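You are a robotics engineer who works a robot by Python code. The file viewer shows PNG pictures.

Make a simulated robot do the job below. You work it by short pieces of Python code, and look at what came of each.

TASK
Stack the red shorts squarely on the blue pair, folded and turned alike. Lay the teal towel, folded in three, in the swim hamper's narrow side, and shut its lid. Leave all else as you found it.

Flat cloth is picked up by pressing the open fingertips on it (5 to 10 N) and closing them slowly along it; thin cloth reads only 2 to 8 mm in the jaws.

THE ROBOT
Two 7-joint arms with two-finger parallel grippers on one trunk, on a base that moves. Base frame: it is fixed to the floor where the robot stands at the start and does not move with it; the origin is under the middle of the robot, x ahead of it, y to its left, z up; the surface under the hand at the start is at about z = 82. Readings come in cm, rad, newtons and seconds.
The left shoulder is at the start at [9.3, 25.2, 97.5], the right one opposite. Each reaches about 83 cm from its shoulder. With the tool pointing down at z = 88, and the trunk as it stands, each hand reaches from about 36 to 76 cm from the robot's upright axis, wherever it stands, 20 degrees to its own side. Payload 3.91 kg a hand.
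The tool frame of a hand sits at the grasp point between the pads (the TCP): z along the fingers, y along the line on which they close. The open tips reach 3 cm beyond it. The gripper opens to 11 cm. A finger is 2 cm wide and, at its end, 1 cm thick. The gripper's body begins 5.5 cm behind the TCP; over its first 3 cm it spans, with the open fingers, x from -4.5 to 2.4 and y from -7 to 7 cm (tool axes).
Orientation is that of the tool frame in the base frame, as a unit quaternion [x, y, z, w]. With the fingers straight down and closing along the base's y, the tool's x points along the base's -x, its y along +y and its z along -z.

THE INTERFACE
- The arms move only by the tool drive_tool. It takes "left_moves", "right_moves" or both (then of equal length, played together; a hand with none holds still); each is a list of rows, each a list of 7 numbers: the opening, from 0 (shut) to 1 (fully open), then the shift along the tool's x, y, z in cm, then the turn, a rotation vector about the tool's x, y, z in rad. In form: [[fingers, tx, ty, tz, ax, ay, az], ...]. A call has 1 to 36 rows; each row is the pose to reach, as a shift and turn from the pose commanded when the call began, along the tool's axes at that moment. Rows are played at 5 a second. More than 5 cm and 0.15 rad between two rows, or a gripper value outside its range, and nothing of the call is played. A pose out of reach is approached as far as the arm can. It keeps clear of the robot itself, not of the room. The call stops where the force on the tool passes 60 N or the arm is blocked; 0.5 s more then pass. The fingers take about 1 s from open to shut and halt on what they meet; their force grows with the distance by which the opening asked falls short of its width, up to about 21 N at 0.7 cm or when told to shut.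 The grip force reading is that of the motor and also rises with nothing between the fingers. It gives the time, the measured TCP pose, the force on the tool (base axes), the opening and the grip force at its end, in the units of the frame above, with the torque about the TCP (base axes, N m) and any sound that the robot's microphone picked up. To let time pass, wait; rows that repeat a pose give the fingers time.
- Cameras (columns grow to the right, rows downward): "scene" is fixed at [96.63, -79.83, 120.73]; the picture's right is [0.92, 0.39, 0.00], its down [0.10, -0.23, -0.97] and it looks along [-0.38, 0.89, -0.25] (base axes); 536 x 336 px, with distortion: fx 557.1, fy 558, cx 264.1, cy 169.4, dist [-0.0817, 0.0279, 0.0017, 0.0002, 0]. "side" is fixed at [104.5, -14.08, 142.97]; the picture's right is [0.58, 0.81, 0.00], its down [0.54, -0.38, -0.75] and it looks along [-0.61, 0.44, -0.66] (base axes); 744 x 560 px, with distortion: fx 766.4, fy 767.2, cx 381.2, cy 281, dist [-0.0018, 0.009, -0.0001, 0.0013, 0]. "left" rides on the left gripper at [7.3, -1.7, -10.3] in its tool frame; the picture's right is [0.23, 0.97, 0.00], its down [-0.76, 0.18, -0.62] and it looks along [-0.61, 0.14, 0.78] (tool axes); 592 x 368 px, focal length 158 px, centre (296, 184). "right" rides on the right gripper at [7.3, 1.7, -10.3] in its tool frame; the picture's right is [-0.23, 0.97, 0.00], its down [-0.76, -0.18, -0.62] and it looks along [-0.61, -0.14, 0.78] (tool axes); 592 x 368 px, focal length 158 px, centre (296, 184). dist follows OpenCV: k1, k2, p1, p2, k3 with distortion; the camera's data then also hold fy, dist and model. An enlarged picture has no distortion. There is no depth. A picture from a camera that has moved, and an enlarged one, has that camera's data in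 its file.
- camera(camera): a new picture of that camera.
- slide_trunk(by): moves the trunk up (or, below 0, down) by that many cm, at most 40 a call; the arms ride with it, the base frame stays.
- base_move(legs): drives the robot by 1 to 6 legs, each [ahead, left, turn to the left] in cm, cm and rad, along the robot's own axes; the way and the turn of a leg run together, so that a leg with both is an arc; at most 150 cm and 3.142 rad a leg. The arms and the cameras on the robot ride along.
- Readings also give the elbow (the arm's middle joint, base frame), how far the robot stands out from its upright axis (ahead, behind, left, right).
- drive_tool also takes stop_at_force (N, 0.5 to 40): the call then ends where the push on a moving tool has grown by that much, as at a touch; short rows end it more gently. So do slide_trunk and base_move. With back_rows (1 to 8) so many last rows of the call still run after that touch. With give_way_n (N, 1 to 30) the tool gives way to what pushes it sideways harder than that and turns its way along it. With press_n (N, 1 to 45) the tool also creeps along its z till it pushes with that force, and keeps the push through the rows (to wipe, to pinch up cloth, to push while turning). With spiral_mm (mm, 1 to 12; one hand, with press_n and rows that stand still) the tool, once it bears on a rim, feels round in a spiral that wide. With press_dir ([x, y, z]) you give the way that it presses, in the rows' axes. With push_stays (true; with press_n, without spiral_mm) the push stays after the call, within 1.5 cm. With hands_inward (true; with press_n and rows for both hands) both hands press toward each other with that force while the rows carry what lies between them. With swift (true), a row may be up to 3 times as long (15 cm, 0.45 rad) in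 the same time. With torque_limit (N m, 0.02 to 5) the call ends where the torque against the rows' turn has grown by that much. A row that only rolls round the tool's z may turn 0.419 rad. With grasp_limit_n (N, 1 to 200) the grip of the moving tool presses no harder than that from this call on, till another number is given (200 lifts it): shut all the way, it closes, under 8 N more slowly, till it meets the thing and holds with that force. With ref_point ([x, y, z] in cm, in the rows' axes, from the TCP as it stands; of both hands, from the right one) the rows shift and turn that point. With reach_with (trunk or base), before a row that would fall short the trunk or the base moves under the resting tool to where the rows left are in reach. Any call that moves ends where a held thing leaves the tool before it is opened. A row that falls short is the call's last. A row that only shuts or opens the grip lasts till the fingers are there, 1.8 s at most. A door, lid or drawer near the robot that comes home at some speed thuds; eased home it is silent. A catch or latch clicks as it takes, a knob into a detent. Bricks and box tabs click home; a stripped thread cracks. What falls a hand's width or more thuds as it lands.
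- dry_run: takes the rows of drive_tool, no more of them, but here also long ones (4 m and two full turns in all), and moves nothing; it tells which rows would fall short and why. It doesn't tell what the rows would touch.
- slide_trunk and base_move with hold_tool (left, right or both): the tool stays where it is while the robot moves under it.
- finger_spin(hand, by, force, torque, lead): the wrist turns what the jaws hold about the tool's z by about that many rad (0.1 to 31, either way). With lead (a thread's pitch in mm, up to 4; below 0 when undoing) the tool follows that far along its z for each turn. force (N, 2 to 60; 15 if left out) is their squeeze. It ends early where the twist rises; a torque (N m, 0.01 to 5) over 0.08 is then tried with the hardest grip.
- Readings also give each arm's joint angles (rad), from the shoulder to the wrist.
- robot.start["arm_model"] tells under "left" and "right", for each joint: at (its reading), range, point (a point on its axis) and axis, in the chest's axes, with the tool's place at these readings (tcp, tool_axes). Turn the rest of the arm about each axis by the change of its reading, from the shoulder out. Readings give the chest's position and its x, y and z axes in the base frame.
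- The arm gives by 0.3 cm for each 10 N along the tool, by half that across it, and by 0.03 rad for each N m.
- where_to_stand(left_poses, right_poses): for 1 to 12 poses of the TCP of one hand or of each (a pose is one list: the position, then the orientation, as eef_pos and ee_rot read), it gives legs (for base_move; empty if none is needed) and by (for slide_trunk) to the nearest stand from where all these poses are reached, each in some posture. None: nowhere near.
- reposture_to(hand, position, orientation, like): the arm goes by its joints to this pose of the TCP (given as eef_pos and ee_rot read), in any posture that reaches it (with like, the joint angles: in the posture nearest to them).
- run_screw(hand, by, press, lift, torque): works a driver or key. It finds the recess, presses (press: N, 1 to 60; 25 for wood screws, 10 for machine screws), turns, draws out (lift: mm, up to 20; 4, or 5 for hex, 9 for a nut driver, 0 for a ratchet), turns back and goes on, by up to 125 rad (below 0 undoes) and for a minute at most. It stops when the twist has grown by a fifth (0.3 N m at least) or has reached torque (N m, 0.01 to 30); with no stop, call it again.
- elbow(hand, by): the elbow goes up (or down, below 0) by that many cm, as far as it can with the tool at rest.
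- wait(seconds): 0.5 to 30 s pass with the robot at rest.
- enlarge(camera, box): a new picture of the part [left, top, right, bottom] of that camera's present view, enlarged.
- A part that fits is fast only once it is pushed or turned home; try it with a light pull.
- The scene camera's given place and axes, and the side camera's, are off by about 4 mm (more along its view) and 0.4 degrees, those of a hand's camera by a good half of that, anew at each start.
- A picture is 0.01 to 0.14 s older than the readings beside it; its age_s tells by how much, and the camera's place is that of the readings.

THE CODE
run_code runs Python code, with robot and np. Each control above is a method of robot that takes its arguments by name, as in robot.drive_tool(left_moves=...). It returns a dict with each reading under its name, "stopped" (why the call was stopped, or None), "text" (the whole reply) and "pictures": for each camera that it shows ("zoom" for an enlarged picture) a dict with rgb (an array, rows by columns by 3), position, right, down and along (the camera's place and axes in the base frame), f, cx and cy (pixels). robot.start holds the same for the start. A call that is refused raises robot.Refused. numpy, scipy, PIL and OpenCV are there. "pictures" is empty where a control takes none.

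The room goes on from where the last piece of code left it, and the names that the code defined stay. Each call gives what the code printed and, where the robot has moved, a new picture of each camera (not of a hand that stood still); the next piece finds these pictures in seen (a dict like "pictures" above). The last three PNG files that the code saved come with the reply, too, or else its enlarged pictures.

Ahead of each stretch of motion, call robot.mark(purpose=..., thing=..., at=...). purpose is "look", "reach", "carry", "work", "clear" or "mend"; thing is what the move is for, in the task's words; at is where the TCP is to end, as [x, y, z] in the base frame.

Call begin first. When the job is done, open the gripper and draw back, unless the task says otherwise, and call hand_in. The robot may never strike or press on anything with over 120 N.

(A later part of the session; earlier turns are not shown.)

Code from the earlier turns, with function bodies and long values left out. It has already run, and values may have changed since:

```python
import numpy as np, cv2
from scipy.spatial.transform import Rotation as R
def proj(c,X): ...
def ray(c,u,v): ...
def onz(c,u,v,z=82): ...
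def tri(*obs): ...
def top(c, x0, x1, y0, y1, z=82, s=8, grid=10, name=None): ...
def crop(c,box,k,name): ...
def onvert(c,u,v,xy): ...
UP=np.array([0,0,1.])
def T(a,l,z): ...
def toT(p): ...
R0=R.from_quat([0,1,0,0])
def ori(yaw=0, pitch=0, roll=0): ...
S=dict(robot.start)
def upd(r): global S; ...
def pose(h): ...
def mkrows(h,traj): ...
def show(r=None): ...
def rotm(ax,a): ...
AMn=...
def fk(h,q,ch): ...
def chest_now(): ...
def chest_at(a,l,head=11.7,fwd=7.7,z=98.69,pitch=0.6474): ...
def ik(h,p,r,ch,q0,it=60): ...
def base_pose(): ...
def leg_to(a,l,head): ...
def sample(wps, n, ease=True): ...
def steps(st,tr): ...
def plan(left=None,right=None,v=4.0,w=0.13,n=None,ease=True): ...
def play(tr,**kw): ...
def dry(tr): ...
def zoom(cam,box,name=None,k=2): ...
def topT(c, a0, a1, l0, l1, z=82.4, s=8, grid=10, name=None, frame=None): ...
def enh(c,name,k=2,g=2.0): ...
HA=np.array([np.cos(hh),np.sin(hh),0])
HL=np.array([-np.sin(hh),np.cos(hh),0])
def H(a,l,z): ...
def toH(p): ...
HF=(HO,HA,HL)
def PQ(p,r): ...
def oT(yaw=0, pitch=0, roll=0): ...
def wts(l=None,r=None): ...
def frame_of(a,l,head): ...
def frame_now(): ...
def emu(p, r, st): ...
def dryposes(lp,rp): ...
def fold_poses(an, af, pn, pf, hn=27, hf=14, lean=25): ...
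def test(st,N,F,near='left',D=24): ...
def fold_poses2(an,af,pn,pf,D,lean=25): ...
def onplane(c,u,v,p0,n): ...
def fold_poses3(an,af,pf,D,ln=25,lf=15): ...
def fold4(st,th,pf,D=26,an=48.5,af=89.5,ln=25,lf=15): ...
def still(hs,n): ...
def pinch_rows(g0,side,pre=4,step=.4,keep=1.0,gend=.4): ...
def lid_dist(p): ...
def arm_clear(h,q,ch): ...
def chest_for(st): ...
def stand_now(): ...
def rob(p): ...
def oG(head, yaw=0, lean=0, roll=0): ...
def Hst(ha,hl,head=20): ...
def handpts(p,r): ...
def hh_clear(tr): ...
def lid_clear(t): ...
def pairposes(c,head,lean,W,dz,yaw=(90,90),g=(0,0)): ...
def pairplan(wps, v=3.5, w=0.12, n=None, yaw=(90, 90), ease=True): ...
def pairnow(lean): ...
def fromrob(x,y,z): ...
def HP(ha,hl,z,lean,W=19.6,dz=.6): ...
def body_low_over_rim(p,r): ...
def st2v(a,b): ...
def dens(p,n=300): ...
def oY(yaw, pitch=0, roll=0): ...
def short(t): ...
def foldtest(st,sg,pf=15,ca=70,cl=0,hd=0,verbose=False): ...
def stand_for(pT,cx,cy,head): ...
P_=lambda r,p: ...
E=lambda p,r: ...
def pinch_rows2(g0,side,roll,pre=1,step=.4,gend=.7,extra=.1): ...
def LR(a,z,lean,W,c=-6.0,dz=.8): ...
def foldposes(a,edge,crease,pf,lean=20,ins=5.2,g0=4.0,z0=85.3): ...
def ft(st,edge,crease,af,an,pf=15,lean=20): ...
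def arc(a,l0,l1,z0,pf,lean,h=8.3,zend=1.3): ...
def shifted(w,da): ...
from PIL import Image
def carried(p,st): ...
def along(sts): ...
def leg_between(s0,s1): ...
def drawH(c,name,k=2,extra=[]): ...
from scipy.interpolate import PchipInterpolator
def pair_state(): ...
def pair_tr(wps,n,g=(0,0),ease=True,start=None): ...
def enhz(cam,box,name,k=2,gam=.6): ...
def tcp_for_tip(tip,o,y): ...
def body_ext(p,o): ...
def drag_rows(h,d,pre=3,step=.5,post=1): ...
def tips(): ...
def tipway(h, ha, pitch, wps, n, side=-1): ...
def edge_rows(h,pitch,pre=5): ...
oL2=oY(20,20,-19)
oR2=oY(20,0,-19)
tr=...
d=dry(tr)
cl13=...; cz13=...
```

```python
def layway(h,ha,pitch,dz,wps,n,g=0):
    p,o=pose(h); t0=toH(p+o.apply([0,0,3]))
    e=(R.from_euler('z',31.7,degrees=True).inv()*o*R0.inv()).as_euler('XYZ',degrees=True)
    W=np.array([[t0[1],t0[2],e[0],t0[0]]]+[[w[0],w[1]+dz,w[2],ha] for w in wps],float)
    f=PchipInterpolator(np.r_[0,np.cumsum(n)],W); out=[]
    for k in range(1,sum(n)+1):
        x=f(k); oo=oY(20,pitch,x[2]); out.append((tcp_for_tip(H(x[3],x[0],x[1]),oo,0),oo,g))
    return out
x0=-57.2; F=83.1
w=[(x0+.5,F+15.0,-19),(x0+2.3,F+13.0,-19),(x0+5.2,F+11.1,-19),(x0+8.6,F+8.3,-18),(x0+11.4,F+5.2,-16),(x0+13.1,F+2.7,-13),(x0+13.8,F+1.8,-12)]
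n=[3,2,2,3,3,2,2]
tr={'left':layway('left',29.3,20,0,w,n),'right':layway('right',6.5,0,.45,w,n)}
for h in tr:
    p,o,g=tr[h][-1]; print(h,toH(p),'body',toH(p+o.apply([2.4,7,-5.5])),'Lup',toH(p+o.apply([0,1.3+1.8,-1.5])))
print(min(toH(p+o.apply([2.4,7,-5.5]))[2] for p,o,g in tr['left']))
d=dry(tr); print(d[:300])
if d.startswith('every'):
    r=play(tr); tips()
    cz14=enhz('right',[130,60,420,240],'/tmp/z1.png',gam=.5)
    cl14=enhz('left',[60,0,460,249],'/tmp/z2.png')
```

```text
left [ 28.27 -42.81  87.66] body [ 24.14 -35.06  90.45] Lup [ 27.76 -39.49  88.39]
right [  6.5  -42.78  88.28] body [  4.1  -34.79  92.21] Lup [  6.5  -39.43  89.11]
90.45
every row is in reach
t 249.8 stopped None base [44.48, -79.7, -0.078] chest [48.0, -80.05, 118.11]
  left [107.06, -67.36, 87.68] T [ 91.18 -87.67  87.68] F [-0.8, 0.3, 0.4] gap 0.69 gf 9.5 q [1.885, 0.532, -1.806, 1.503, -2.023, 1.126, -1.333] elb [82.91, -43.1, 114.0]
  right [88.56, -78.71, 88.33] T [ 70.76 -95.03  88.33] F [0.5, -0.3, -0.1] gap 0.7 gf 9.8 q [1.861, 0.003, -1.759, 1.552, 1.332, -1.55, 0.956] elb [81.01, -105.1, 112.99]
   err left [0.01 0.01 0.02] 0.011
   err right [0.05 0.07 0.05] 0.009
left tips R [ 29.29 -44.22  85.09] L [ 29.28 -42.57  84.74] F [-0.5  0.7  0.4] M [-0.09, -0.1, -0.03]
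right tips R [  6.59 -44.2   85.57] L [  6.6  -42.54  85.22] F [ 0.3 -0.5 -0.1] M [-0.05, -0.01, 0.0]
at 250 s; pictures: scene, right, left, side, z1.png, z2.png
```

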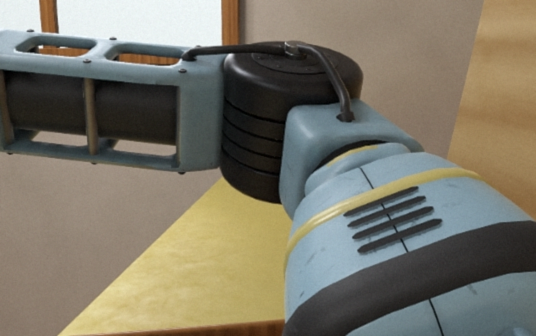

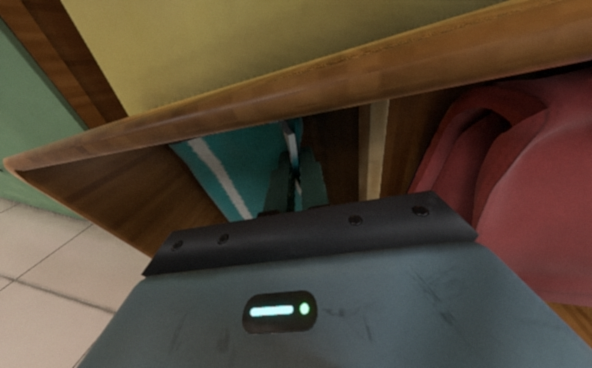

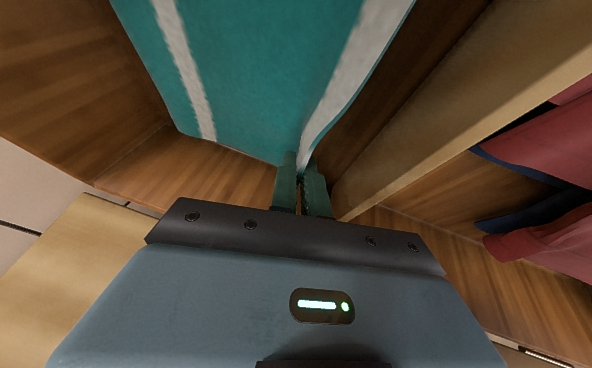

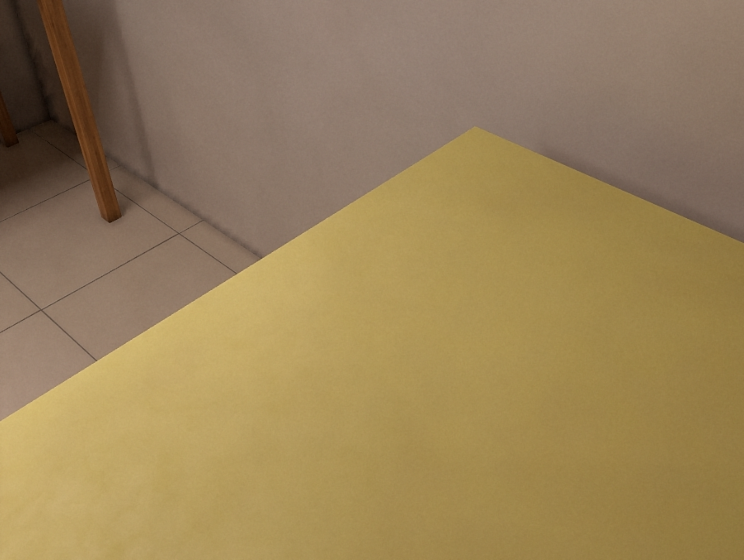

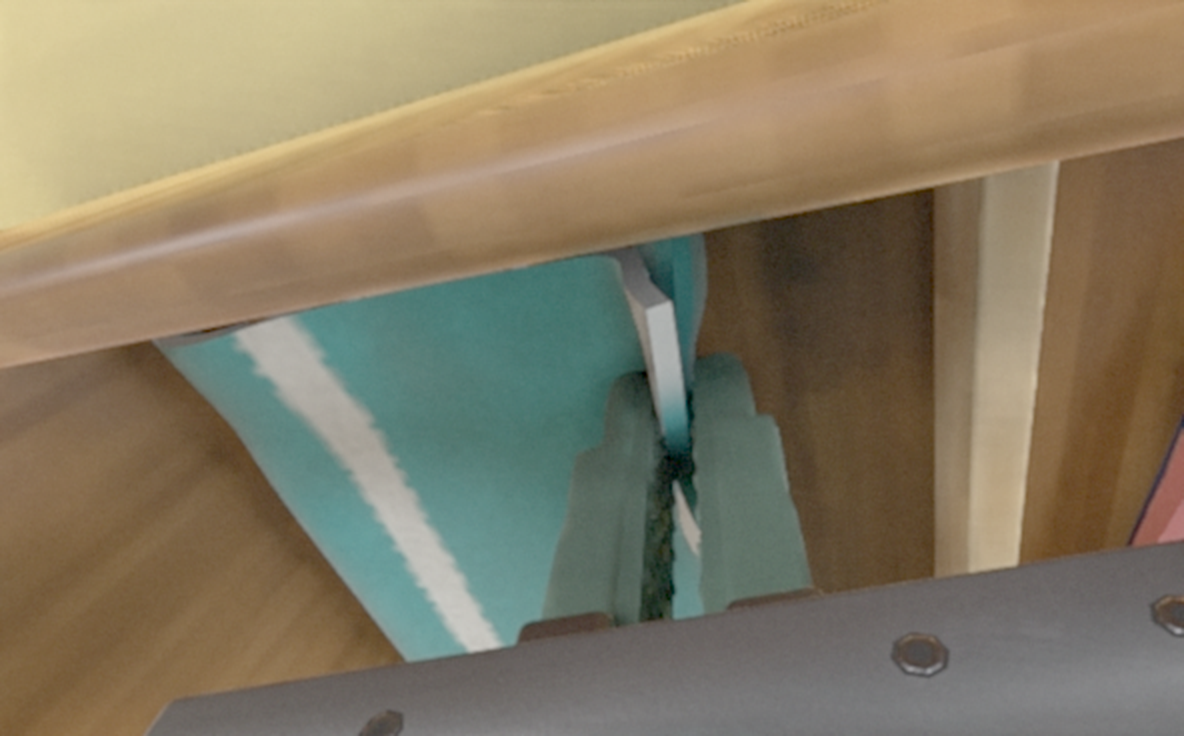

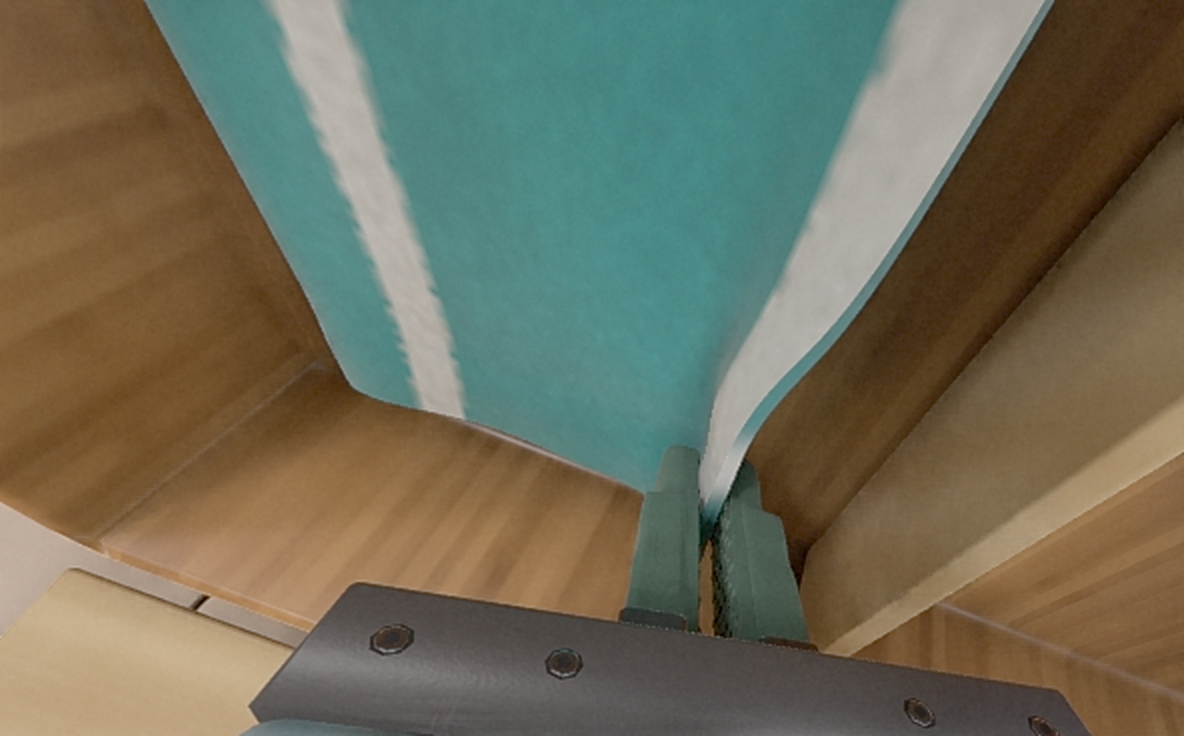

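```python
robot.mark(purpose="clear",thing="teal towel",at=[float(x) for x in H(7,-46,99)])
tr={}
for h,pitch,ha in(('left',20,27.0),('right',0,7.0)):
    p,o=pose(h); p1=p+HL*.35
    t=[(p+HL*.15,o,.2),(p1,o,.26),(p1,o,.26),(p1+UP*.8,o,.26),(p1+UP*2.2,o,.26),(p1+UP*4.2,o,.26)]
    q=toH(p1)
    for k,(dz,dl,ro,g) in enumerate([(6.5,-.6,-10,.3),(8.6,-1.8,-7,.38),(10.2,-3,-4,.46),(11,-3.8,-1.5,.54)]):
        t.append((H(q[0]+(ha-q[0])*(k+1)/4,q[1]+dl,q[2]+dz),oY(20,pitch,ro),g))
    tr[h]=t
print(hh_clear(tr))
r=play(tr); tips()
cz15=enhz('right',[170,50,420,205],'/tmp/z1.png',gam=.5)
cR3=robot.camera(camera='right')['pictures']['right']; cL3=robot.camera(camera='left')['pictures']['left']
a=topT(cR3,-2,38,-64,-34,z=84.2,s=18,grid=2,frame=HF); b=topT(cL3,-2,38,-64,-34,z=84.0,s=18,grid=2,frame=HF)
im=np.hstack([a,b]); im=np.clip((im/255.)**.6*255,0,255).astype(np.uint8); Image.fromarray(im).save('/tmp/top.png')
```

```text
[6.9, 6.9, 6.9, 6.9, 6.9, 6.9, 6.4, 6.0, 5.6, 5.1]
t 252.3 stopped None base [44.48, -79.7, -0.078] chest [47.98, -80.05, 118.14]
  left [107.66, -71.08, 98.66] T [ 91.01 -91.44  98.66] F [-1.0, 1.3, 0.2] gap 5.96 gf 0.0 q [2.068, 0.356, -1.751, 1.363, -1.813, 1.45, -1.464] elb [84.6, -48.78, 119.91]
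  right [90.75, -81.49, 99.35] T [ 72.34 -98.2   99.35] F [0.4, -0.1, -0.1] gap 5.91 gf 0.0 q [1.974, 0.162, -1.545, 1.592, 1.555, -1.616, 0.791] elb [80.91, -110.4, 117.5]
   err left [-0.12 -0.11 -0.02] 0.009
   err right [ 0.02 -0.07  0.02] 0.006
left tips R [ 27.9  -49.84  95.95] L [ 27.89 -42.89  95.76] F [-0.2  1.6  0.2] M [-0.17, -0.12, -0.08]
right tips R [  7.01 -49.8   96.45] L [  6.96 -42.89  96.26] F [ 0.3 -0.3 -0.1] M [-0.01, 0.05, -0.01]
at 252 s; pictures: scene, right, left, side, z1.png, top.png
```

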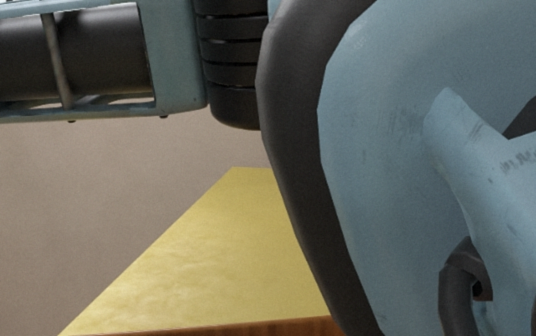

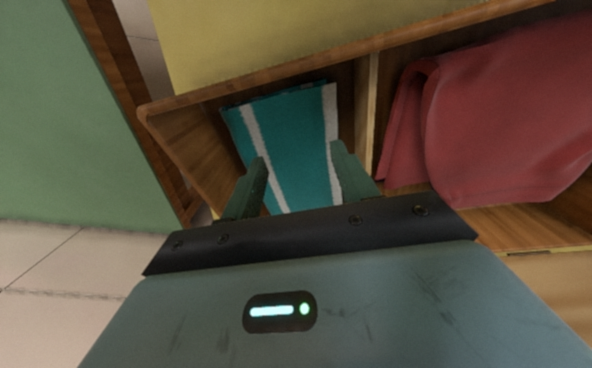

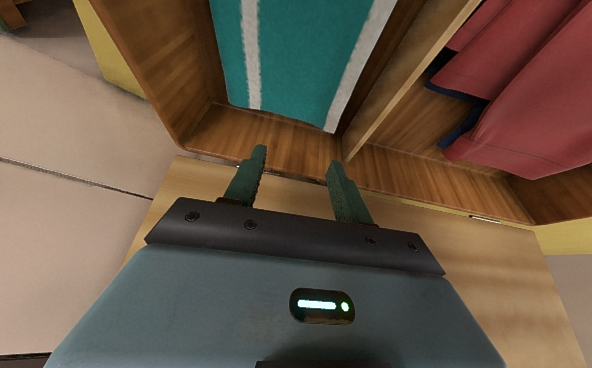

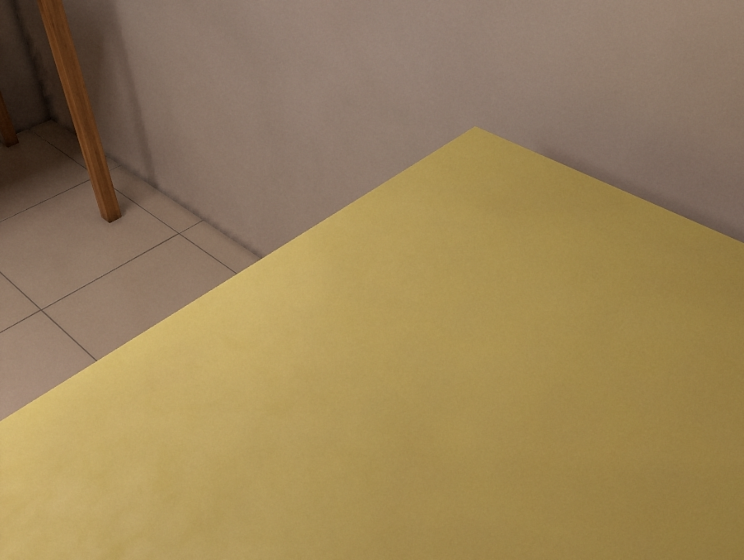

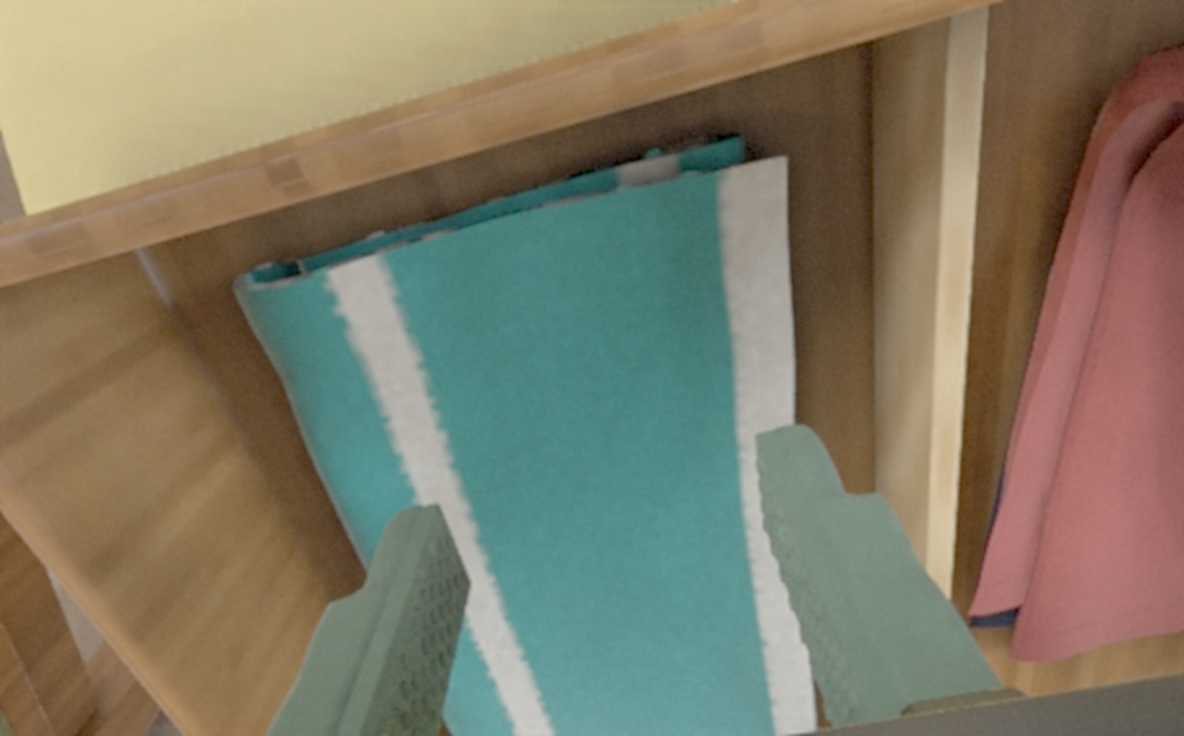

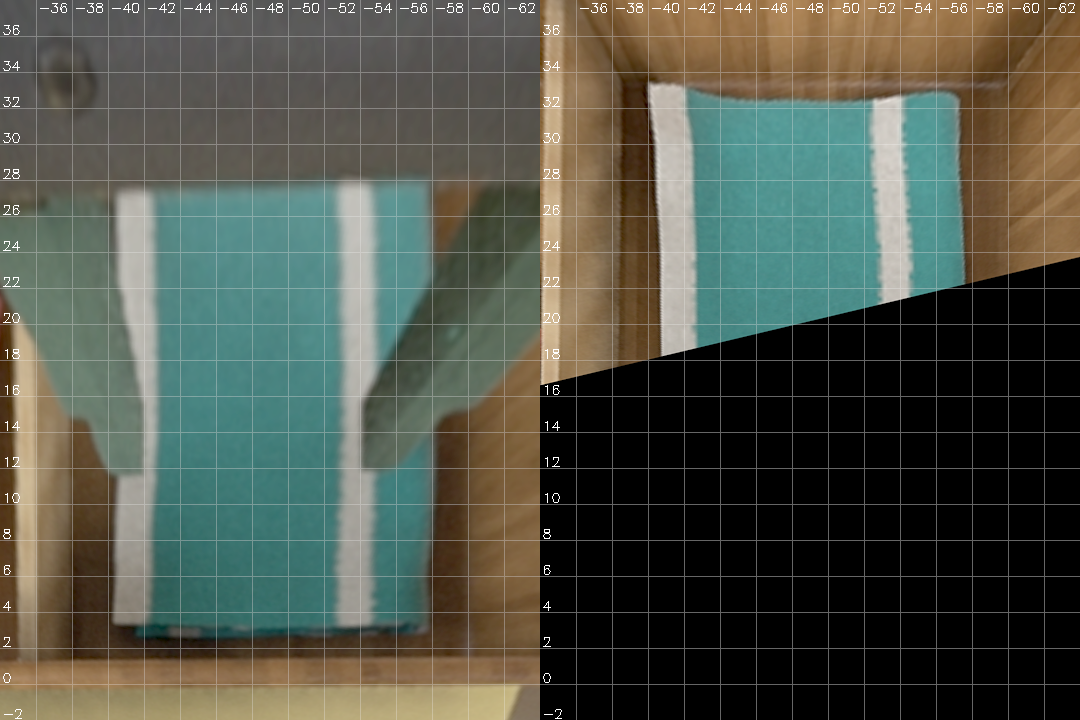

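```python
a=topT(cR3,-2,38,-42,2,z=86.5,s=14,grid=5,frame=HF); b=topT(cL3,-2,38,-42,2,z=86.0,s=14,grid=5,frame=HF)
im=np.hstack([a,b]); im=np.clip((im/255.)**.7*255,0,255).astype(np.uint8); Image.fromarray(im).save('/tmp/top.png')
_=enhz('left',[380,0,592,200],'/tmp/z1.png',gam=.6)
_=enhz('right',[360,0,592,230],'/tmp/z2.png',gam=.6)
```

```text
at 252 s; pictures: top.png, z1.png, z2.png
```

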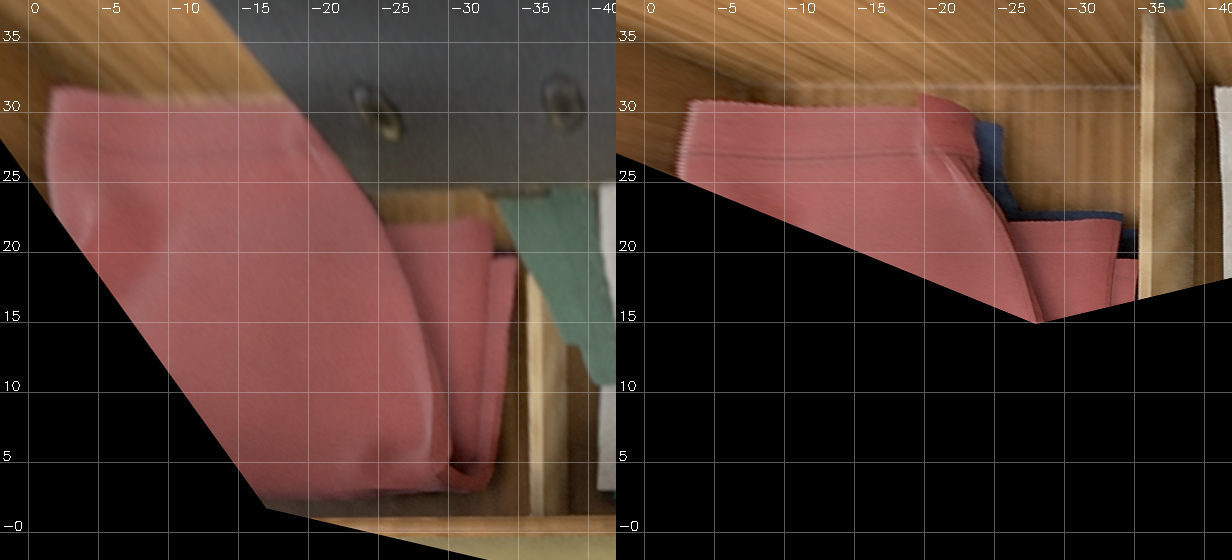

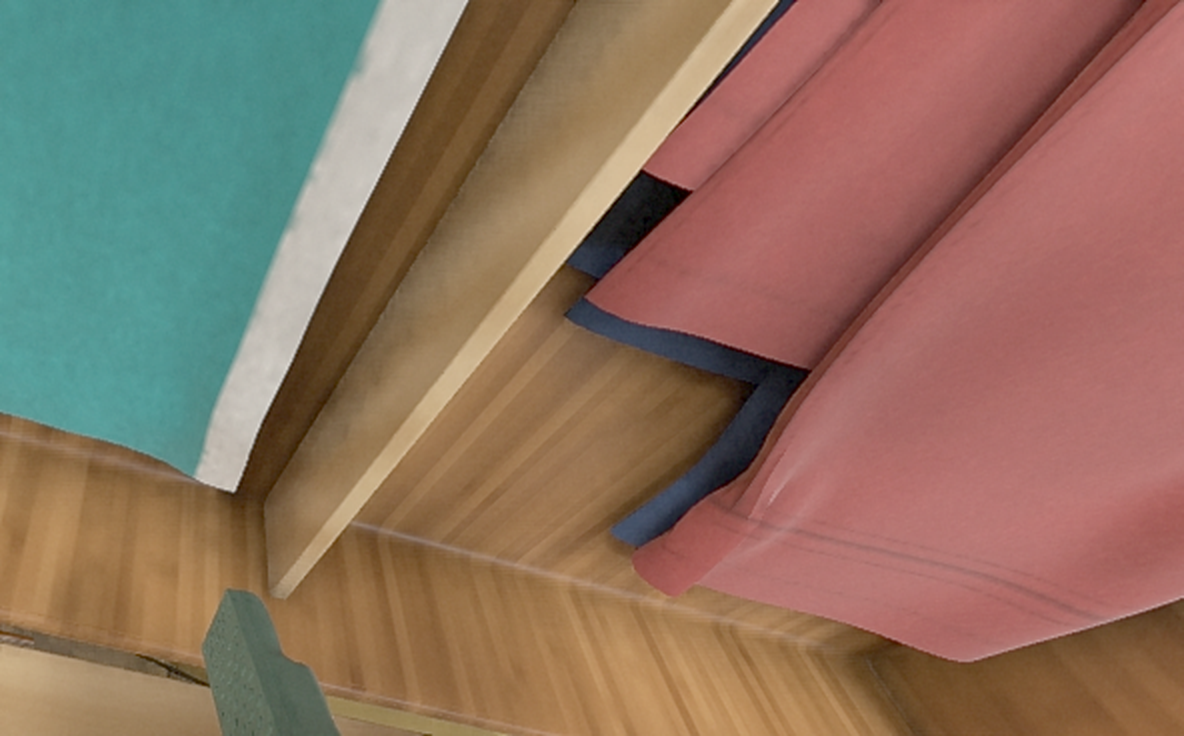

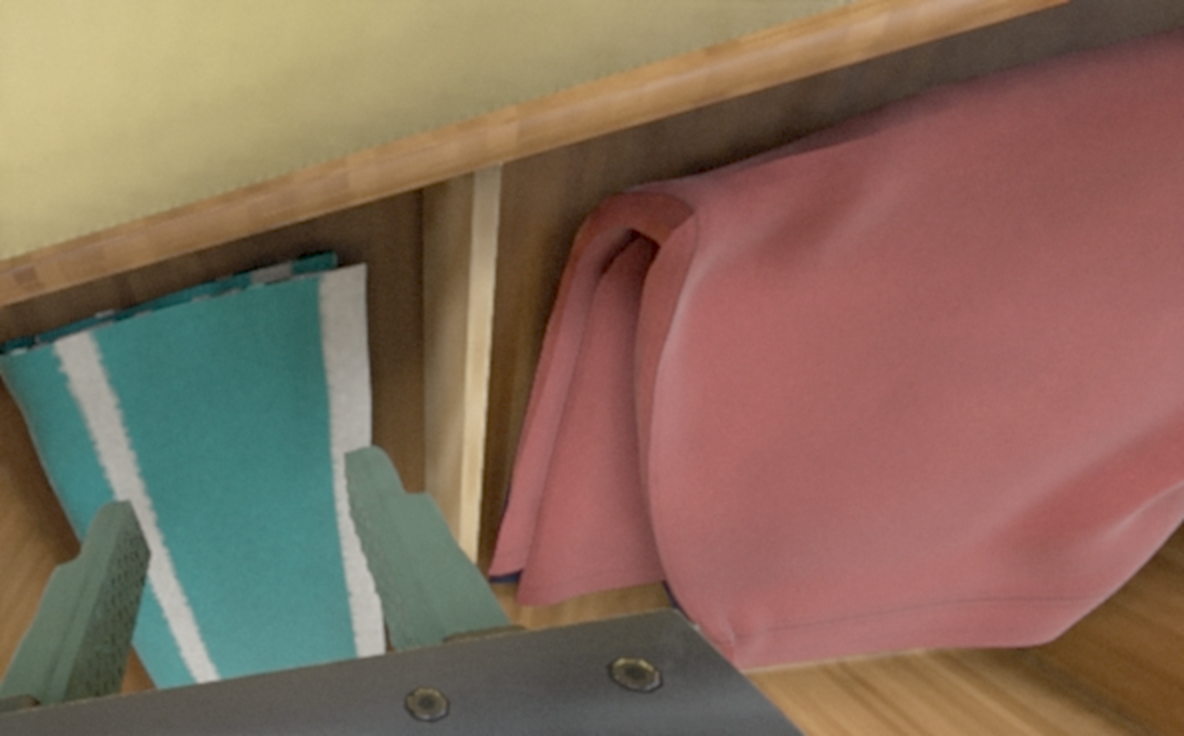

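```python
HIN=np.array([35.7,93.7])
def lid_pose(th,r=31.0,hl=-0.5,off=0.0,yaw=0):
    # th: lid angle from shut (deg); r along the lid from the hinge; off: toward the lid's outer face
    t=np.radians(th); e=np.array([-np.cos(t),np.sin(t)]); nrm=np.array([np.sin(t),np.cos(t)])
    q=HIN+r*e+off*nrm
    o=R.from_rotvec(HL*t)*R.from_euler('z',yaw,degrees=True)*oY(20,0,-90)
    return H(q[0],hl,q[1]),o
p,o=lid_pose(99); print(toH(p),[np.round([v@HA,v@HL,v[2]],2) for v in o.as_matrix().T])
p,o=lid_pose(0); print(toH(p),[np.round([v@HA,v@HL,v[2]],2) for v in o.as_matrix().T])
ppre,opre=lid_pose(99,hl=8)
pl,rl=pose('left'); pr,rr=pose('right')
from scipy.spatial.transform import Slerp
sl=Slerp([0,1],R.concatenate([rl,opre]))
wl=[(H(26,-38,105),sl(.14),.6),(H(26,-18,115),sl(.5),.7),(H(30,2,122),sl(.85),.7),(H(35,7.5,124),sl(.96),.7),(ppre,opre,.7)]
wr=[(H(3,-50,104),oY(20,5),.6),(H(-7,-58,107),oY(22,20),.6),(H(-14,-62,107),oY(25,35),.6)]
tr=plan(left=wl,right=wr,v=4.5,w=.14)
print(len(tr['left']),lid_clear(tr['left']),min(hh_clear(tr)),dry(tr)[:600])
q=np.array(S['left_joint angles']); c=chest_now()
for p,o,g in tr['left'][2::3]+[tr['left'][-1]]:
    q,e,jp=ik('left',p,o,c,q); print(toH(p),q.round(2),round(e,2),'elb',toH(jp[3]),'wr',toH(jp[5]),arm_clear('left',q,c)[0])
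print()
for th in (99,85,70,55,40,25,10,0):
    p,o=lid_pose(th); q,e,jp=ik('left',p,o,c,q); print(th,toH(p),q.round(2),round(e,2),'elb',toH(jp[3]),'wr',toH(jp[5]))
print(dryposes([(p,o) for p,o,g in tr['left'][3::4]]+[(ppre,opre)]+[lid_pose(th) for th in (99,85,70,55,40,25,10,0)],None))
```

```text
[ 40.55  -0.5  124.32] [array([0.16, 0.  , 0.99]), array([-0.99,  0.  ,  0.16]), array([-0., -1.,  0.])]
[ 4.7 -0.5 93.7] [array([-1.,  0.,  0.]), array([-0.,  0., -1.]), array([-0., -1., -0.])]
23 4.400000007988087 5.6 every row is in reach
[ 26.25 -41.26 102.73] [ 2.11  0.57 -1.66  1.57 -1.69  1.46 -1.38] 0.01 elb [ 20.57  -8.32 121.14] wr [ 21.89 -39.16 121.11] 17.9
[ 25.78 -33.88 107.44] [ 2.12  0.86 -1.53  1.75 -1.49  1.44 -1.31] 0.0 elb [ 20.61   1.39 121.14] wr [ 24.69 -28.86 125.74] 15.9
[ 25.58 -25.05 111.92] [ 2.11  1.19 -1.4   1.85 -1.2   1.39 -1.29] 0.0 elb [ 17.42  11.82 119.91] wr [ 27.67 -16.   128.51] 13.4
[ 26.23 -15.46 116.01] [ 2.07  1.49 -1.32  1.82 -0.86  1.36 -1.34] 0.0 elb [ 11.55  20.08 118.64] wr [ 30.23  -2.2  129.04] 10.9
[ 27.24  -5.53 119.45] [ 2.04  1.73 -1.32  1.69 -0.52  1.41 -1.37] 0.0 elb [  5.5   24.97 117.95] wr [ 31.25  11.07 127.8 ] 14.3
[ 30.57   2.86 122.32] [ 2.03  1.79 -1.34  1.43 -0.28  1.51 -1.31] 0.0 elb [  3.68  26.03 117.77] wr [ 33.03  21.32 126.12] 22.1
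[ 36.4    8.06 124.15] [ 2.03  1.67 -1.35  1.06 -0.18  1.61 -1.22] 0.0 elb [  7.03  23.94 118.  ] wr [ 36.97  27.04 124.89] 26.7
[ 40.55   8.   124.32] [ 2.04  1.52 -1.34  0.8  -0.19  1.68 -1.2 ] 0.0 elb [ 10.92  20.72 118.36] wr [ 40.55  27.01 124.32] 25.8

99 [ 40.55  -0.5  124.32] [ 2.    1.54 -1.36  1.11 -0.15  1.39 -1.2 ] 0.0 elb [ 10.43  21.19 118.1 ] wr [ 40.55  18.51 124.32]
85 [ 33.    -0.5  124.58] [ 2.    1.79 -1.37  1.51 -0.1   1.23 -1.42] 0.0 elb [  3.81  25.96 117.84] wr [ 33.    18.51 124.58]
70 [ 25.1   -0.5  122.83] [ 2.05  2.02 -1.45  1.84 -0.07  1.13 -1.71] 0.0 elb [ -3.36  28.87 116.85] wr [ 25.1   18.51 122.83]
55 [ 17.92  -0.5  119.09] [ 2.13  2.24 -1.57  2.09 -0.1   1.1  -2.01] 0.02 elb [-10.41  29.91 114.49] wr [ 17.91  18.51 119.1 ]
40 [ 11.95  -0.5  113.63] [ 2.22  2.45 -1.76  2.26 -0.21  1.12 -2.33] 0.0 elb [-16.91  29.13 110.95] wr [ 11.96  18.51 113.63]
25 [  7.6  -0.5 106.8] [ 2.04  2.54 -1.97  2.31 -0.18  1.13 -2.96] 0.02 elb [-20.38  28.96 114.57] wr [  7.62  18.51 106.81]
10 [ 5.17 -0.5  99.08] [ 2.32  2.54 -2.18  2.22 -0.51  1.24 -2.97] 4.32 elb [-19.04  27.67 106.89] wr [  9.54  17.33 101.46]
0 [ 4.7 -0.5 93.7] [ 2.45  2.54 -2.28  2.17 -0.72  1.28 -2.97] 7.54 elb [-17.84  26.6  103.6 ] wr [10.83 16.11 99.03]
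left hand would fall short: row 13, 14 (row 13: joint 2, 7 at its end ; short by 5.7 cm and 0.192 rad; another posture of the arm reaches the last pose)
at 252 s; pictures: scene, side
```

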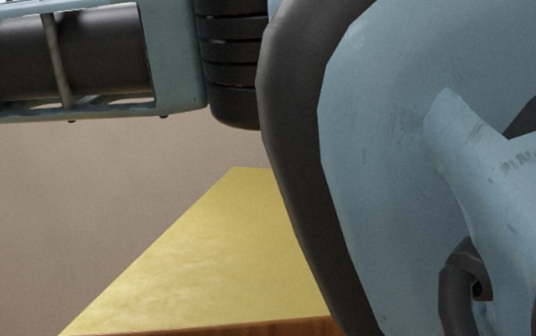

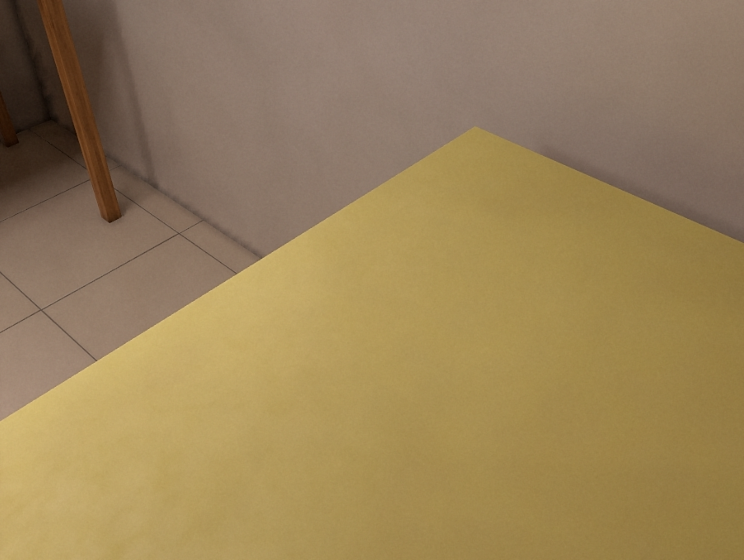

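```python
def lid_pose(th,r=31.0,hl=-0.5,off=0.0,yaw=0,flip=False):
    t=np.radians(th); e=np.array([-np.cos(t),np.sin(t)]); nrm=np.array([np.sin(t),np.cos(t)])
    q=HIN+r*e+off*nrm
    o=R.from_rotvec(HL*t)*R.from_euler('z',yaw,degrees=True)*oY(20,0,-90)
    if flip: o=o*R.from_euler('z',180,degrees=True)
    return H(q[0],hl,q[1]),o
rng=AMn['left']['rng']; res=[]
for st in [(27.4,-87,-16.2),(24,-75,-16),(20,-75,-16),(24,-65,-16),(20,-65,-16),(24,-55,-16),(20,-55,-16),(24,-65,0),(20,-55,0),(16,-60,-16),(24,-45,-16),(20,-45,-16),(22,-55,-30),(22,-45,-30)]:
  c=chest_for(st)
  for yaw in (0,20,40):
    for flip in (False,True):
        q=np.array([2.0,1.0,-1.35,1.1,-.3,1.5,-1.2+(np.pi if flip else 0)]); m=9; em=0; Q=[]
        for k,th in enumerate([99]+list(range(99,-1,-9))):
            p,o=lid_pose(th,hl=8 if k==0 else -.5,yaw=yaw,flip=flip); q,e,jp=ik('left',p,o,c,q,it=40)
            mm=np.minimum(q-rng[:,0],rng[:,1]-q); m=min(m,mm.min()); em=max(em,e); Q.append(q)
        res.append((round(m,2),round(em,1),st,yaw,flip,Q[0].round(2).tolist(),Q[-1].round(2).tolist(),toH(jp[3]).round(0).tolist()))
for x in sorted([x for x in res if x[1]<.3],key=lambda x:-x[0])[:22]: print(x)
```

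```text
(np.float64(0.1), 0.0, (20, -55, 0), 0, False, [1.97, 0.82, -1.34, 1.26, -0.29, 0.8, -1.11], [1.83, 0.58, -2.34, 2.23, -1.27, -0.84, -2.37], [19.0, 40.0, 111.0])
(np.float64(0.1), 0.0, (20, -55, 0), 0, True, [1.97, 0.82, -1.34, 1.27, -0.29, 0.8, 2.03], [1.83, 0.58, -2.34, 2.23, -1.27, -0.84, 0.77], [19.0, 40.0, 111.0])
(np.float64(0.03), 0.0, (27.4, -87, -16.2), 0, True, [1.97, 1.53, -1.26, 0.81, -0.19, 1.68, 1.95], [2.2, 2.54, -2.43, 2.13, -0.38, 1.16, -0.52], [-20.0, 28.0, 109.0])
(np.float64(0.03), 0.1, (20, -75, -16), 0, True, [1.95, 1.4, -1.29, 1.05, -0.19, 1.32, 1.96], [1.92, 1.77, -2.54, 2.29, 0.58, 0.71, -1.44], [0.0, 40.0, 115.0])
at 252 s; pictures: none, as the robot has not moved
```

```python
pl,rl=pose('left')
def test(st,yaw,flip,r=31):
    pp,oo=emu(*lid_pose(99,r=r,hl=8,yaw=yaw,flip=flip),st)
    mid=[]
    base_o=emu(*lid_pose(99,r=r,hl=8,yaw=yaw,flip=False),st)[1]
    if flip:
        sl=Slerp([0,1],R.concatenate([rl,base_o]))
        mid=[(pl+(pp-pl)*t,sl(t)*R.from_euler('z',180*t,degrees=True)) for t in(.33,.66)]
    lp=mid+[(pp,oo)]+[emu(*lid_pose(th,r=r,yaw=yaw,flip=flip),st) for th in (99,85,70,55,40,25,12,0)]
    try: return dryposes(lp,None)[:150]
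    except robot.Refused as e: return 'refused '+str(e)[:100]
for st in [(27.4,-87,-16.2),(22,-80,-16),(18,-75,-16),(18,-65,-16),(18,-55,-16),(18,-65,0),(18,-50,0),(14,-60,-16)]:
    for yaw in (0,-15,20):
        for flip in (False,True):
            print(st,yaw,flip,test(st,yaw,flip))
```

```text
(27.4, -87, -16.2) 0 False every row is in reach
(27.4, -87, -16.2) 0 True left hand would fall short: row 2, 3, 4, 5, 6, 7, 8, 9, 10, 11 (row 2: joint 7 at its end ; short by 6.8 cm and 0.262 rad; another posture of the arm 
(27.4, -87, -16.2) -15 False every row is in reach
(27.4, -87, -16.2) -15 True left hand would fall short: row 2, 3, 4, 5, 6, 7, 8, 9, 10, 11 (row 2: joint 7 at its end ; short by 8.3 cm and 0.349 rad; another posture of the arm 
(27.4, -87, -16.2) 20 False left hand would fall short: row 7, 8, 9 (row 7: joint 2 at its end ; short by 8.2 cm and 0.279 rad; another posture of the arm reaches the last pose)
(27.4, -87, -16.2) 20 True left hand would fall short: row 2, 3, 4, 5, 6, 7, 8, 9, 10, 11 (row 2: joint 7 at its end ; short by 5.6 cm and 0.192 rad; another posture of the arm 
(22, -80, -16) 0 False every row is in reach
(22, -80, -16) 0 True left hand would fall short: row 2, 3, 4, 5, 6, 7, 8, 9, 10, 11 (row 2: joint 7 at its end ; short by 6.1 cm and 0.262 rad; another posture of the arm 
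(22, -80, -16) -15 False every row is in reach
(22, -80, -16) -15 True left hand would fall short: row 2, 3, 4, 5, 6, 7, 8, 9, 10, 11 (row 2: joint 7 at its end ; short by 7.7 cm and 0.349 rad; another posture of the arm 
(22, -80, -16) 20 False left hand would fall short: row 6, 7, 8, 9 (row 6: joint 4 at its end ; short by 0.5 cm and 0.017 rad; another posture of the arm reaches the last pos
(22, -80, -16) 20 True left hand would fall short: row 2, 3, 4, 5, 6, 7, 8, 9, 10, 11 (row 2: joint 7 at its end ; short by 5.6 cm and 0.209 rad; another posture of the arm 
(18, -75, -16) 0 False every row is in reach
(18, -75, -16) 0 True left hand would fall short: row 2, 3, 4, 5, 6, 7, 8, 9, 10, 11 (row 2: joint 7 at its end ; short by 6.1 cm and 0.297 rad; another posture of the arm 
(18, -75, -16) -15 False every row is in reach
(18, -75, -16) -15 True left hand would fall short: row 2, 3, 4, 5, 6, 7, 8, 9, 10, 11 (row 2: joint 7 at its end ; short by 7.4 cm and 0.367 rad; another posture of the arm 
(18, -75, -16) 20 False left hand would fall short: row 6, 7, 8, 9 (row 6: joint 4 at its end ; short by 0.7 cm and 0.017 rad; another posture of the arm reaches the last pos
(18, -75, -16) 20 True left hand would fall short: row 2, 3, 4, 5, 6, 7, 8, 9, 10, 11 (row 2: joint 7 at its end ; short by 5.1 cm and 0.209 rad; another posture of the arm 
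(18, -65, -16) 0 False left hand would fall short: row 7, 8, 9 (row 7: joint 4, 7 at its end ; short by 6.9 cm and 0.227 rad; another posture of the arm reaches the last pos
(18, -65, -16) 0 True left hand would fall short: row 2, 3, 4, 5, 6, 7, 8, 9, 10, 11 (row 2: joint 7 at its end ; short by 4.1 cm and 0.209 rad; another posture of the arm 
(18, -65, -16) -15 False every row is in reach
(18, -65, -16) -15 True left hand would fall short: row 2, 3, 4, 5, 6, 7, 8, 9, 10, 11 (row 2: joint 7 at its end ; short by 4.7 cm and 0.279 rad; another posture of the arm 
(18, -65, -16) 20 False left hand would fall short: row 6, 7, 8, 9 (row 6: joint 4 at its end ; short by 4.8 cm and 0.157 rad; another posture of the arm reaches the last pos
(18, -65, -16) 20 True left hand would fall short: row 2, 3, 4, 5, 6, 7, 8, 9, 10, 11 (row 2: joint 7 at its end ; short by 2.4 cm and 0.122 rad; another posture of the arm 
(18, -55, -16) 0 False left hand would fall short: row 6, 7, 8, 9 (row 6: joint 4, 5 at its end ; short by 0.5 cm and 0.017 rad; another posture of the arm reaches the last 
(18, -55, -16) 0 True left hand would fall short: row 2, 3, 4, 5, 6, 7, 8, 9, 10, 11 (row 2: joint 7 at its end ; short by 1.8 cm and 0.122 rad; another posture of the arm 
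(18, -55, -16) -15 False every row is in reach
(18, -55, -16) -15 True left hand would fall short: row 2, 3, 4, 5, 6, 7, 8, 9, 10, 11 (row 2: joint 7 at its end ; short by 3.0 cm and 0.209 rad; another posture of the arm 
(18, -55, -16) 20 False left hand would fall short: row 6, 7, 8, 9 (row 6: joint 4 at its end ; short by 5.0 cm and 0.175 rad; another posture of the arm reaches the last pos
(18, -55, -16) 20 True left hand would fall short: row 2, 3, 4, 5, 6, 7, 8, 9, 10, 11 (row 2: joint 7 at its end ; short by 0.7 cm and 0.035 rad; another posture of the arm 
(18, -65, 0) 0 False every row is in reach
(18, -65, 0) 0 True left hand would fall short: row 2, 3, 4, 5, 6, 7, 8, 9, 10, 11 (row 2: joint 7 at its end ; short by 4.1 cm and 0.349 rad; another posture of the arm 
(18, -65, 0) -15 False every row is in reach
(18, -65, 0) -15 True left hand would fall short: row 2, 3, 4, 5, 6, 7, 8, 9, 10, 11 (row 2: joint 7 at its end ; short by 4.8 cm and 0.436 rad; another posture of the arm 
(18, -65, 0) 20 False left hand would fall short: row 7, 8, 9 (row 7: joint 4 at its end ; short by 5.1 cm and 0.175 rad; another posture of the arm reaches the last pose)
(18, -65, 0) 20 True left hand would fall short: row 2, 3, 4, 5, 6, 7, 8, 9, 10, 11 (row 2: joint 7 at its end ; short by 3.7 cm and 0.262 rad; another posture of the arm 
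(18, -50, 0) 0 False left hand would fall short: row 5, 6, 7, 8, 9 (row 5: the arm would meet the other arm; short by 7.5 cm and 0.262 rad; another posture of the arm reac
(18, -50, 0) 0 True left hand would fall short: row 2, 3, 4, 5, 6, 7, 8, 9, 10, 11 (row 2: joint 7 at its end ; short by 2.2 cm and 0.209 rad; another posture of the arm 
(18, -50, 0) -15 False left hand would fall short: row 5, 6, 7, 8, 9 (row 5: the arm would meet the other arm; short by 7.6 cm and 0.279 rad; another posture of the arm reac
(18, -50, 0) -15 True left hand would fall short: row 2, 3, 4, 5, 6, 7, 8, 9, 10, 11 (row 2: joint 7 at its end ; short by 2.9 cm and 0.297 rad; another posture of the arm 
(18, -50, 0) 20 False left hand would fall short: row 5, 6, 7, 8, 9 (row 5: the arm would meet the other arm; short by 7.1 cm and 0.244 rad; another posture of the arm reac
(18, -50, 0) 20 True left hand would fall short: row 2, 3, 4, 5, 6, 7, 8, 9, 10, 11 (row 2: joint 7 at its end ; short by 1.6 cm and 0.14 rad; another posture of the arm r
(14, -60, -16) 0 False every row is in reach
(14, -60, -16) 0 True left hand would fall short: row 2, 3, 4, 5, 6, 7, 8, 9, 10, 11 (row 2: joint 7 at its end ; short by 3.9 cm and 0.227 rad; another posture of the arm 
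(14, -60, -16) -15 False every row is in reach
(14, -60, -16) -15 True left hand would fall short: row 2, 3, 4, 5, 6, 7, 8, 9, 10, 11 (row 2: joint 7 at its end ; short by 4.9 cm and 0.314 rad; another posture of the arm 
(14, -60, -16) 20 False left hand would fall short: row 6, 7, 8, 9 (row 6: joint 4 at its end ; short by 1.1 cm and 0.035 rad; another posture of the arm reaches the last pos
(14, -60, -16) 20 True left hand would fall short: row 2, 3, 4, 5, 6, 7, 8, 9, 10, 11 (row 2: joint 7 at its end ; short by 2.6 cm and 0.14 rad; another posture of the arm r
at 252 s; pictures: scene, side
```

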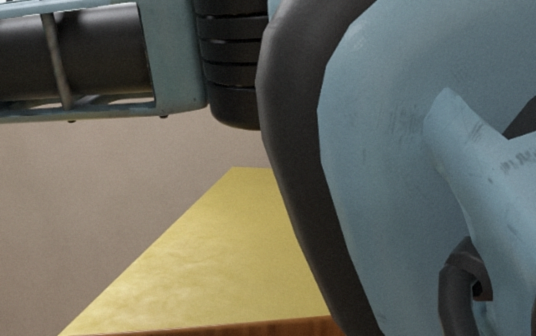

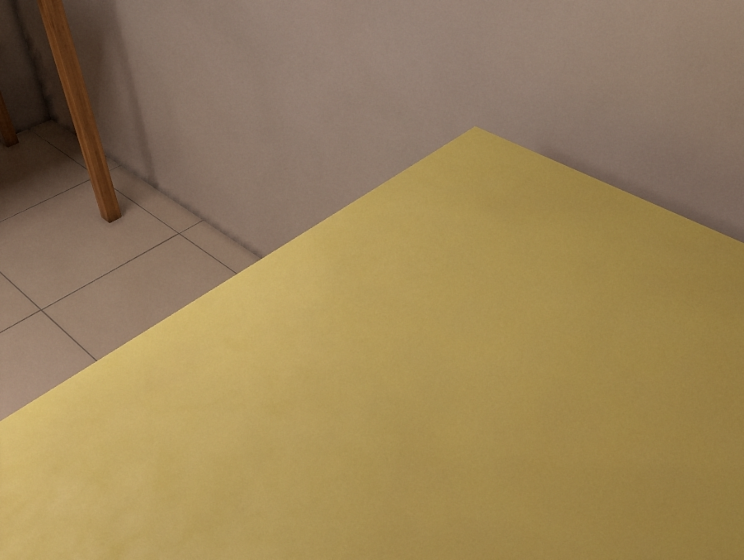

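```python
def approach(yaw,r=31.5):
    pg,og=lid_pose(99,r=r,hl=-.5,yaw=yaw); ppre=pg-og.apply([0,0,8.5])
    sl=Slerp([0,1],R.concatenate([rl,og]))
    e=toH(ppre)
    return [(H(25,-38,104),sl(.14),.6),(H(23.5,-18,112.5),sl(.5),.7),(H(27.5,2,e[2]-2.5),sl(.85),.7),(H(33.5,7.3,e[2]-.4),sl(.96),.7),(ppre,og,.7)]
for yaw in (-10,-15,-20,-30):
    tr=plan(left=approach(yaw),right=wr,v=4.5,w=.14)
    L_=[(p,o) for p,o,g in tr['left'][2::3]]+[tr['left'][-1][:2]]+[lid_pose(th,r=31.5,yaw=yaw) for th in (99,90,80,70,60,50,40,30,20,10,0,-5)]
    p,o=lid_pose(0,r=31.5,yaw=yaw); L_.append((p-o.apply([0,0,6]),o))
    print(yaw,round(lid_clear(tr['left']),1),dryposes(L_,None)[:200])
    q=np.array(S['left_joint angles']); c=chest_now(); out=[]
    for p,o in L_:
        q,e,jp=ik('left',p,o,c,q); out.append((q.round(2).tolist(),round(e,1),toH(jp[3]).round(0).tolist(),arm_clear('left',q,c)[0]))
    print('   min arm clear',min(x[3] for x in out[:9]))
    for k in (-14,-8,-5,-3,-1): print('   ',out[k])
```

```text
-10 4.3 every row is in reach
   min arm clear 12.8
    ([1.97, 1.59, -1.46, 0.91, 0.11, 1.58, -1.32], 0.0, [9.0, 22.0, 118.0], 25.7)
    ([2.12, 2.26, -1.69, 2.11, 0.04, 1.2, -2.28], 0.0, [-11.0, 30.0, 114.0], 27.6)
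    ([2.25, 2.54, -2.1, 2.24, -0.31, 1.32, -2.96], 0.0, [-20.0, 28.0, 109.0], 32.8)
    ([2.56, 2.54, -2.31, 2.11, -0.72, 1.48, -2.97], 6.5, [-17.0, 26.0, 101.0], 28.1)
    ([2.61, 2.54, -2.21, 1.89, -0.66, 1.73, -2.97], 7.0, [-16.0, 25.0, 100.0], 30.6)
-15 4.2 every row is in reach
   min arm clear 12.4
    ([1.93, 1.61, -1.52, 0.96, 0.25, 1.54, -1.4], 0.0, [9.0, 23.0, 117.0], 25.3)
    ([2.08, 2.22, -1.72, 2.08, 0.13, 1.25, -2.37], 0.0, [-10.0, 30.0, 115.0], 26.5)
    ([2.27, 2.48, -2.13, 2.2, -0.29, 1.39, -2.97], 0.0, [-18.0, 28.0, 109.0], 31.3)
    ([2.62, 2.54, -2.32, 2.07, -0.72, 1.57, -2.97], 5.9, [-16.0, 25.0, 100.0], 27.2)
    ([2.68, 2.54, -2.22, 1.86, -0.67, 1.81, -2.97], 6.0, [-15.0, 25.0, 99.0], 29.6)
-20 4.1 left hand would fall short: row 21 (row 21: joint 6, 7 at its end ; short by 0.6 cm and 0.017 rad; another posture of the arm reaches the last pose)
   min arm clear 12.1
    ([1.9, 1.63, -1.58, 1.01, 0.39, 1.52, -1.49], 0.0, [8.0, 23.0, 117.0], 24.7)
    ([2.04, 2.18, -1.74, 2.06, 0.21, 1.32, -2.46], 0.0, [-8.0, 30.0, 116.0], 25.2)
    ([2.31, 2.44, -2.16, 2.16, -0.28, 1.45, -2.97], 0.0, [-16.0, 28.0, 108.0], 29.7)
    ([2.67, 2.54, -2.34, 2.05, -0.72, 1.65, -2.97], 5.2, [-15.0, 24.0, 99.0], 26.1)
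    ([2.74, 2.54, -2.24, 1.83, -0.68, 1.88, -2.97], 5.1, [-14.0, 24.0, 98.0], 28.5)
-30 3.7 left hand would fall short: row 21, 22 (row 21: joint 6, 7 at its end ; short by 1.7 cm and 0.052 rad; another posture of the arm reaches the last pose)
   min arm clear 11.4
    ([1.84, 1.64, -1.66, 1.11, 0.65, 1.51, -1.65], 0.0, [8.0, 23.0, 117.0], 22.7)
    ([1.94, 2.09, -1.77, 2.01, 0.35, 1.47, -2.61], 0.0, [-5.0, 29.0, 117.0], 22.6)
    ([2.4, 2.36, -2.23, 2.1, -0.26, 1.58, -2.97], 0.0, [-13.0, 28.0, 107.0], 26.5)
    ([2.78, 2.54, -2.39, 1.99, -0.73, 1.82, -2.97], 4.0, [-13.0, 23.0, 97.0], 24.0)
    ([2.84, 2.54, -2.29, 1.81, -0.69, 1.98, -2.97], 3.4, [-12.0, 23.0, 96.0], 26.2)
at 252 s; pictures: scene, side
```

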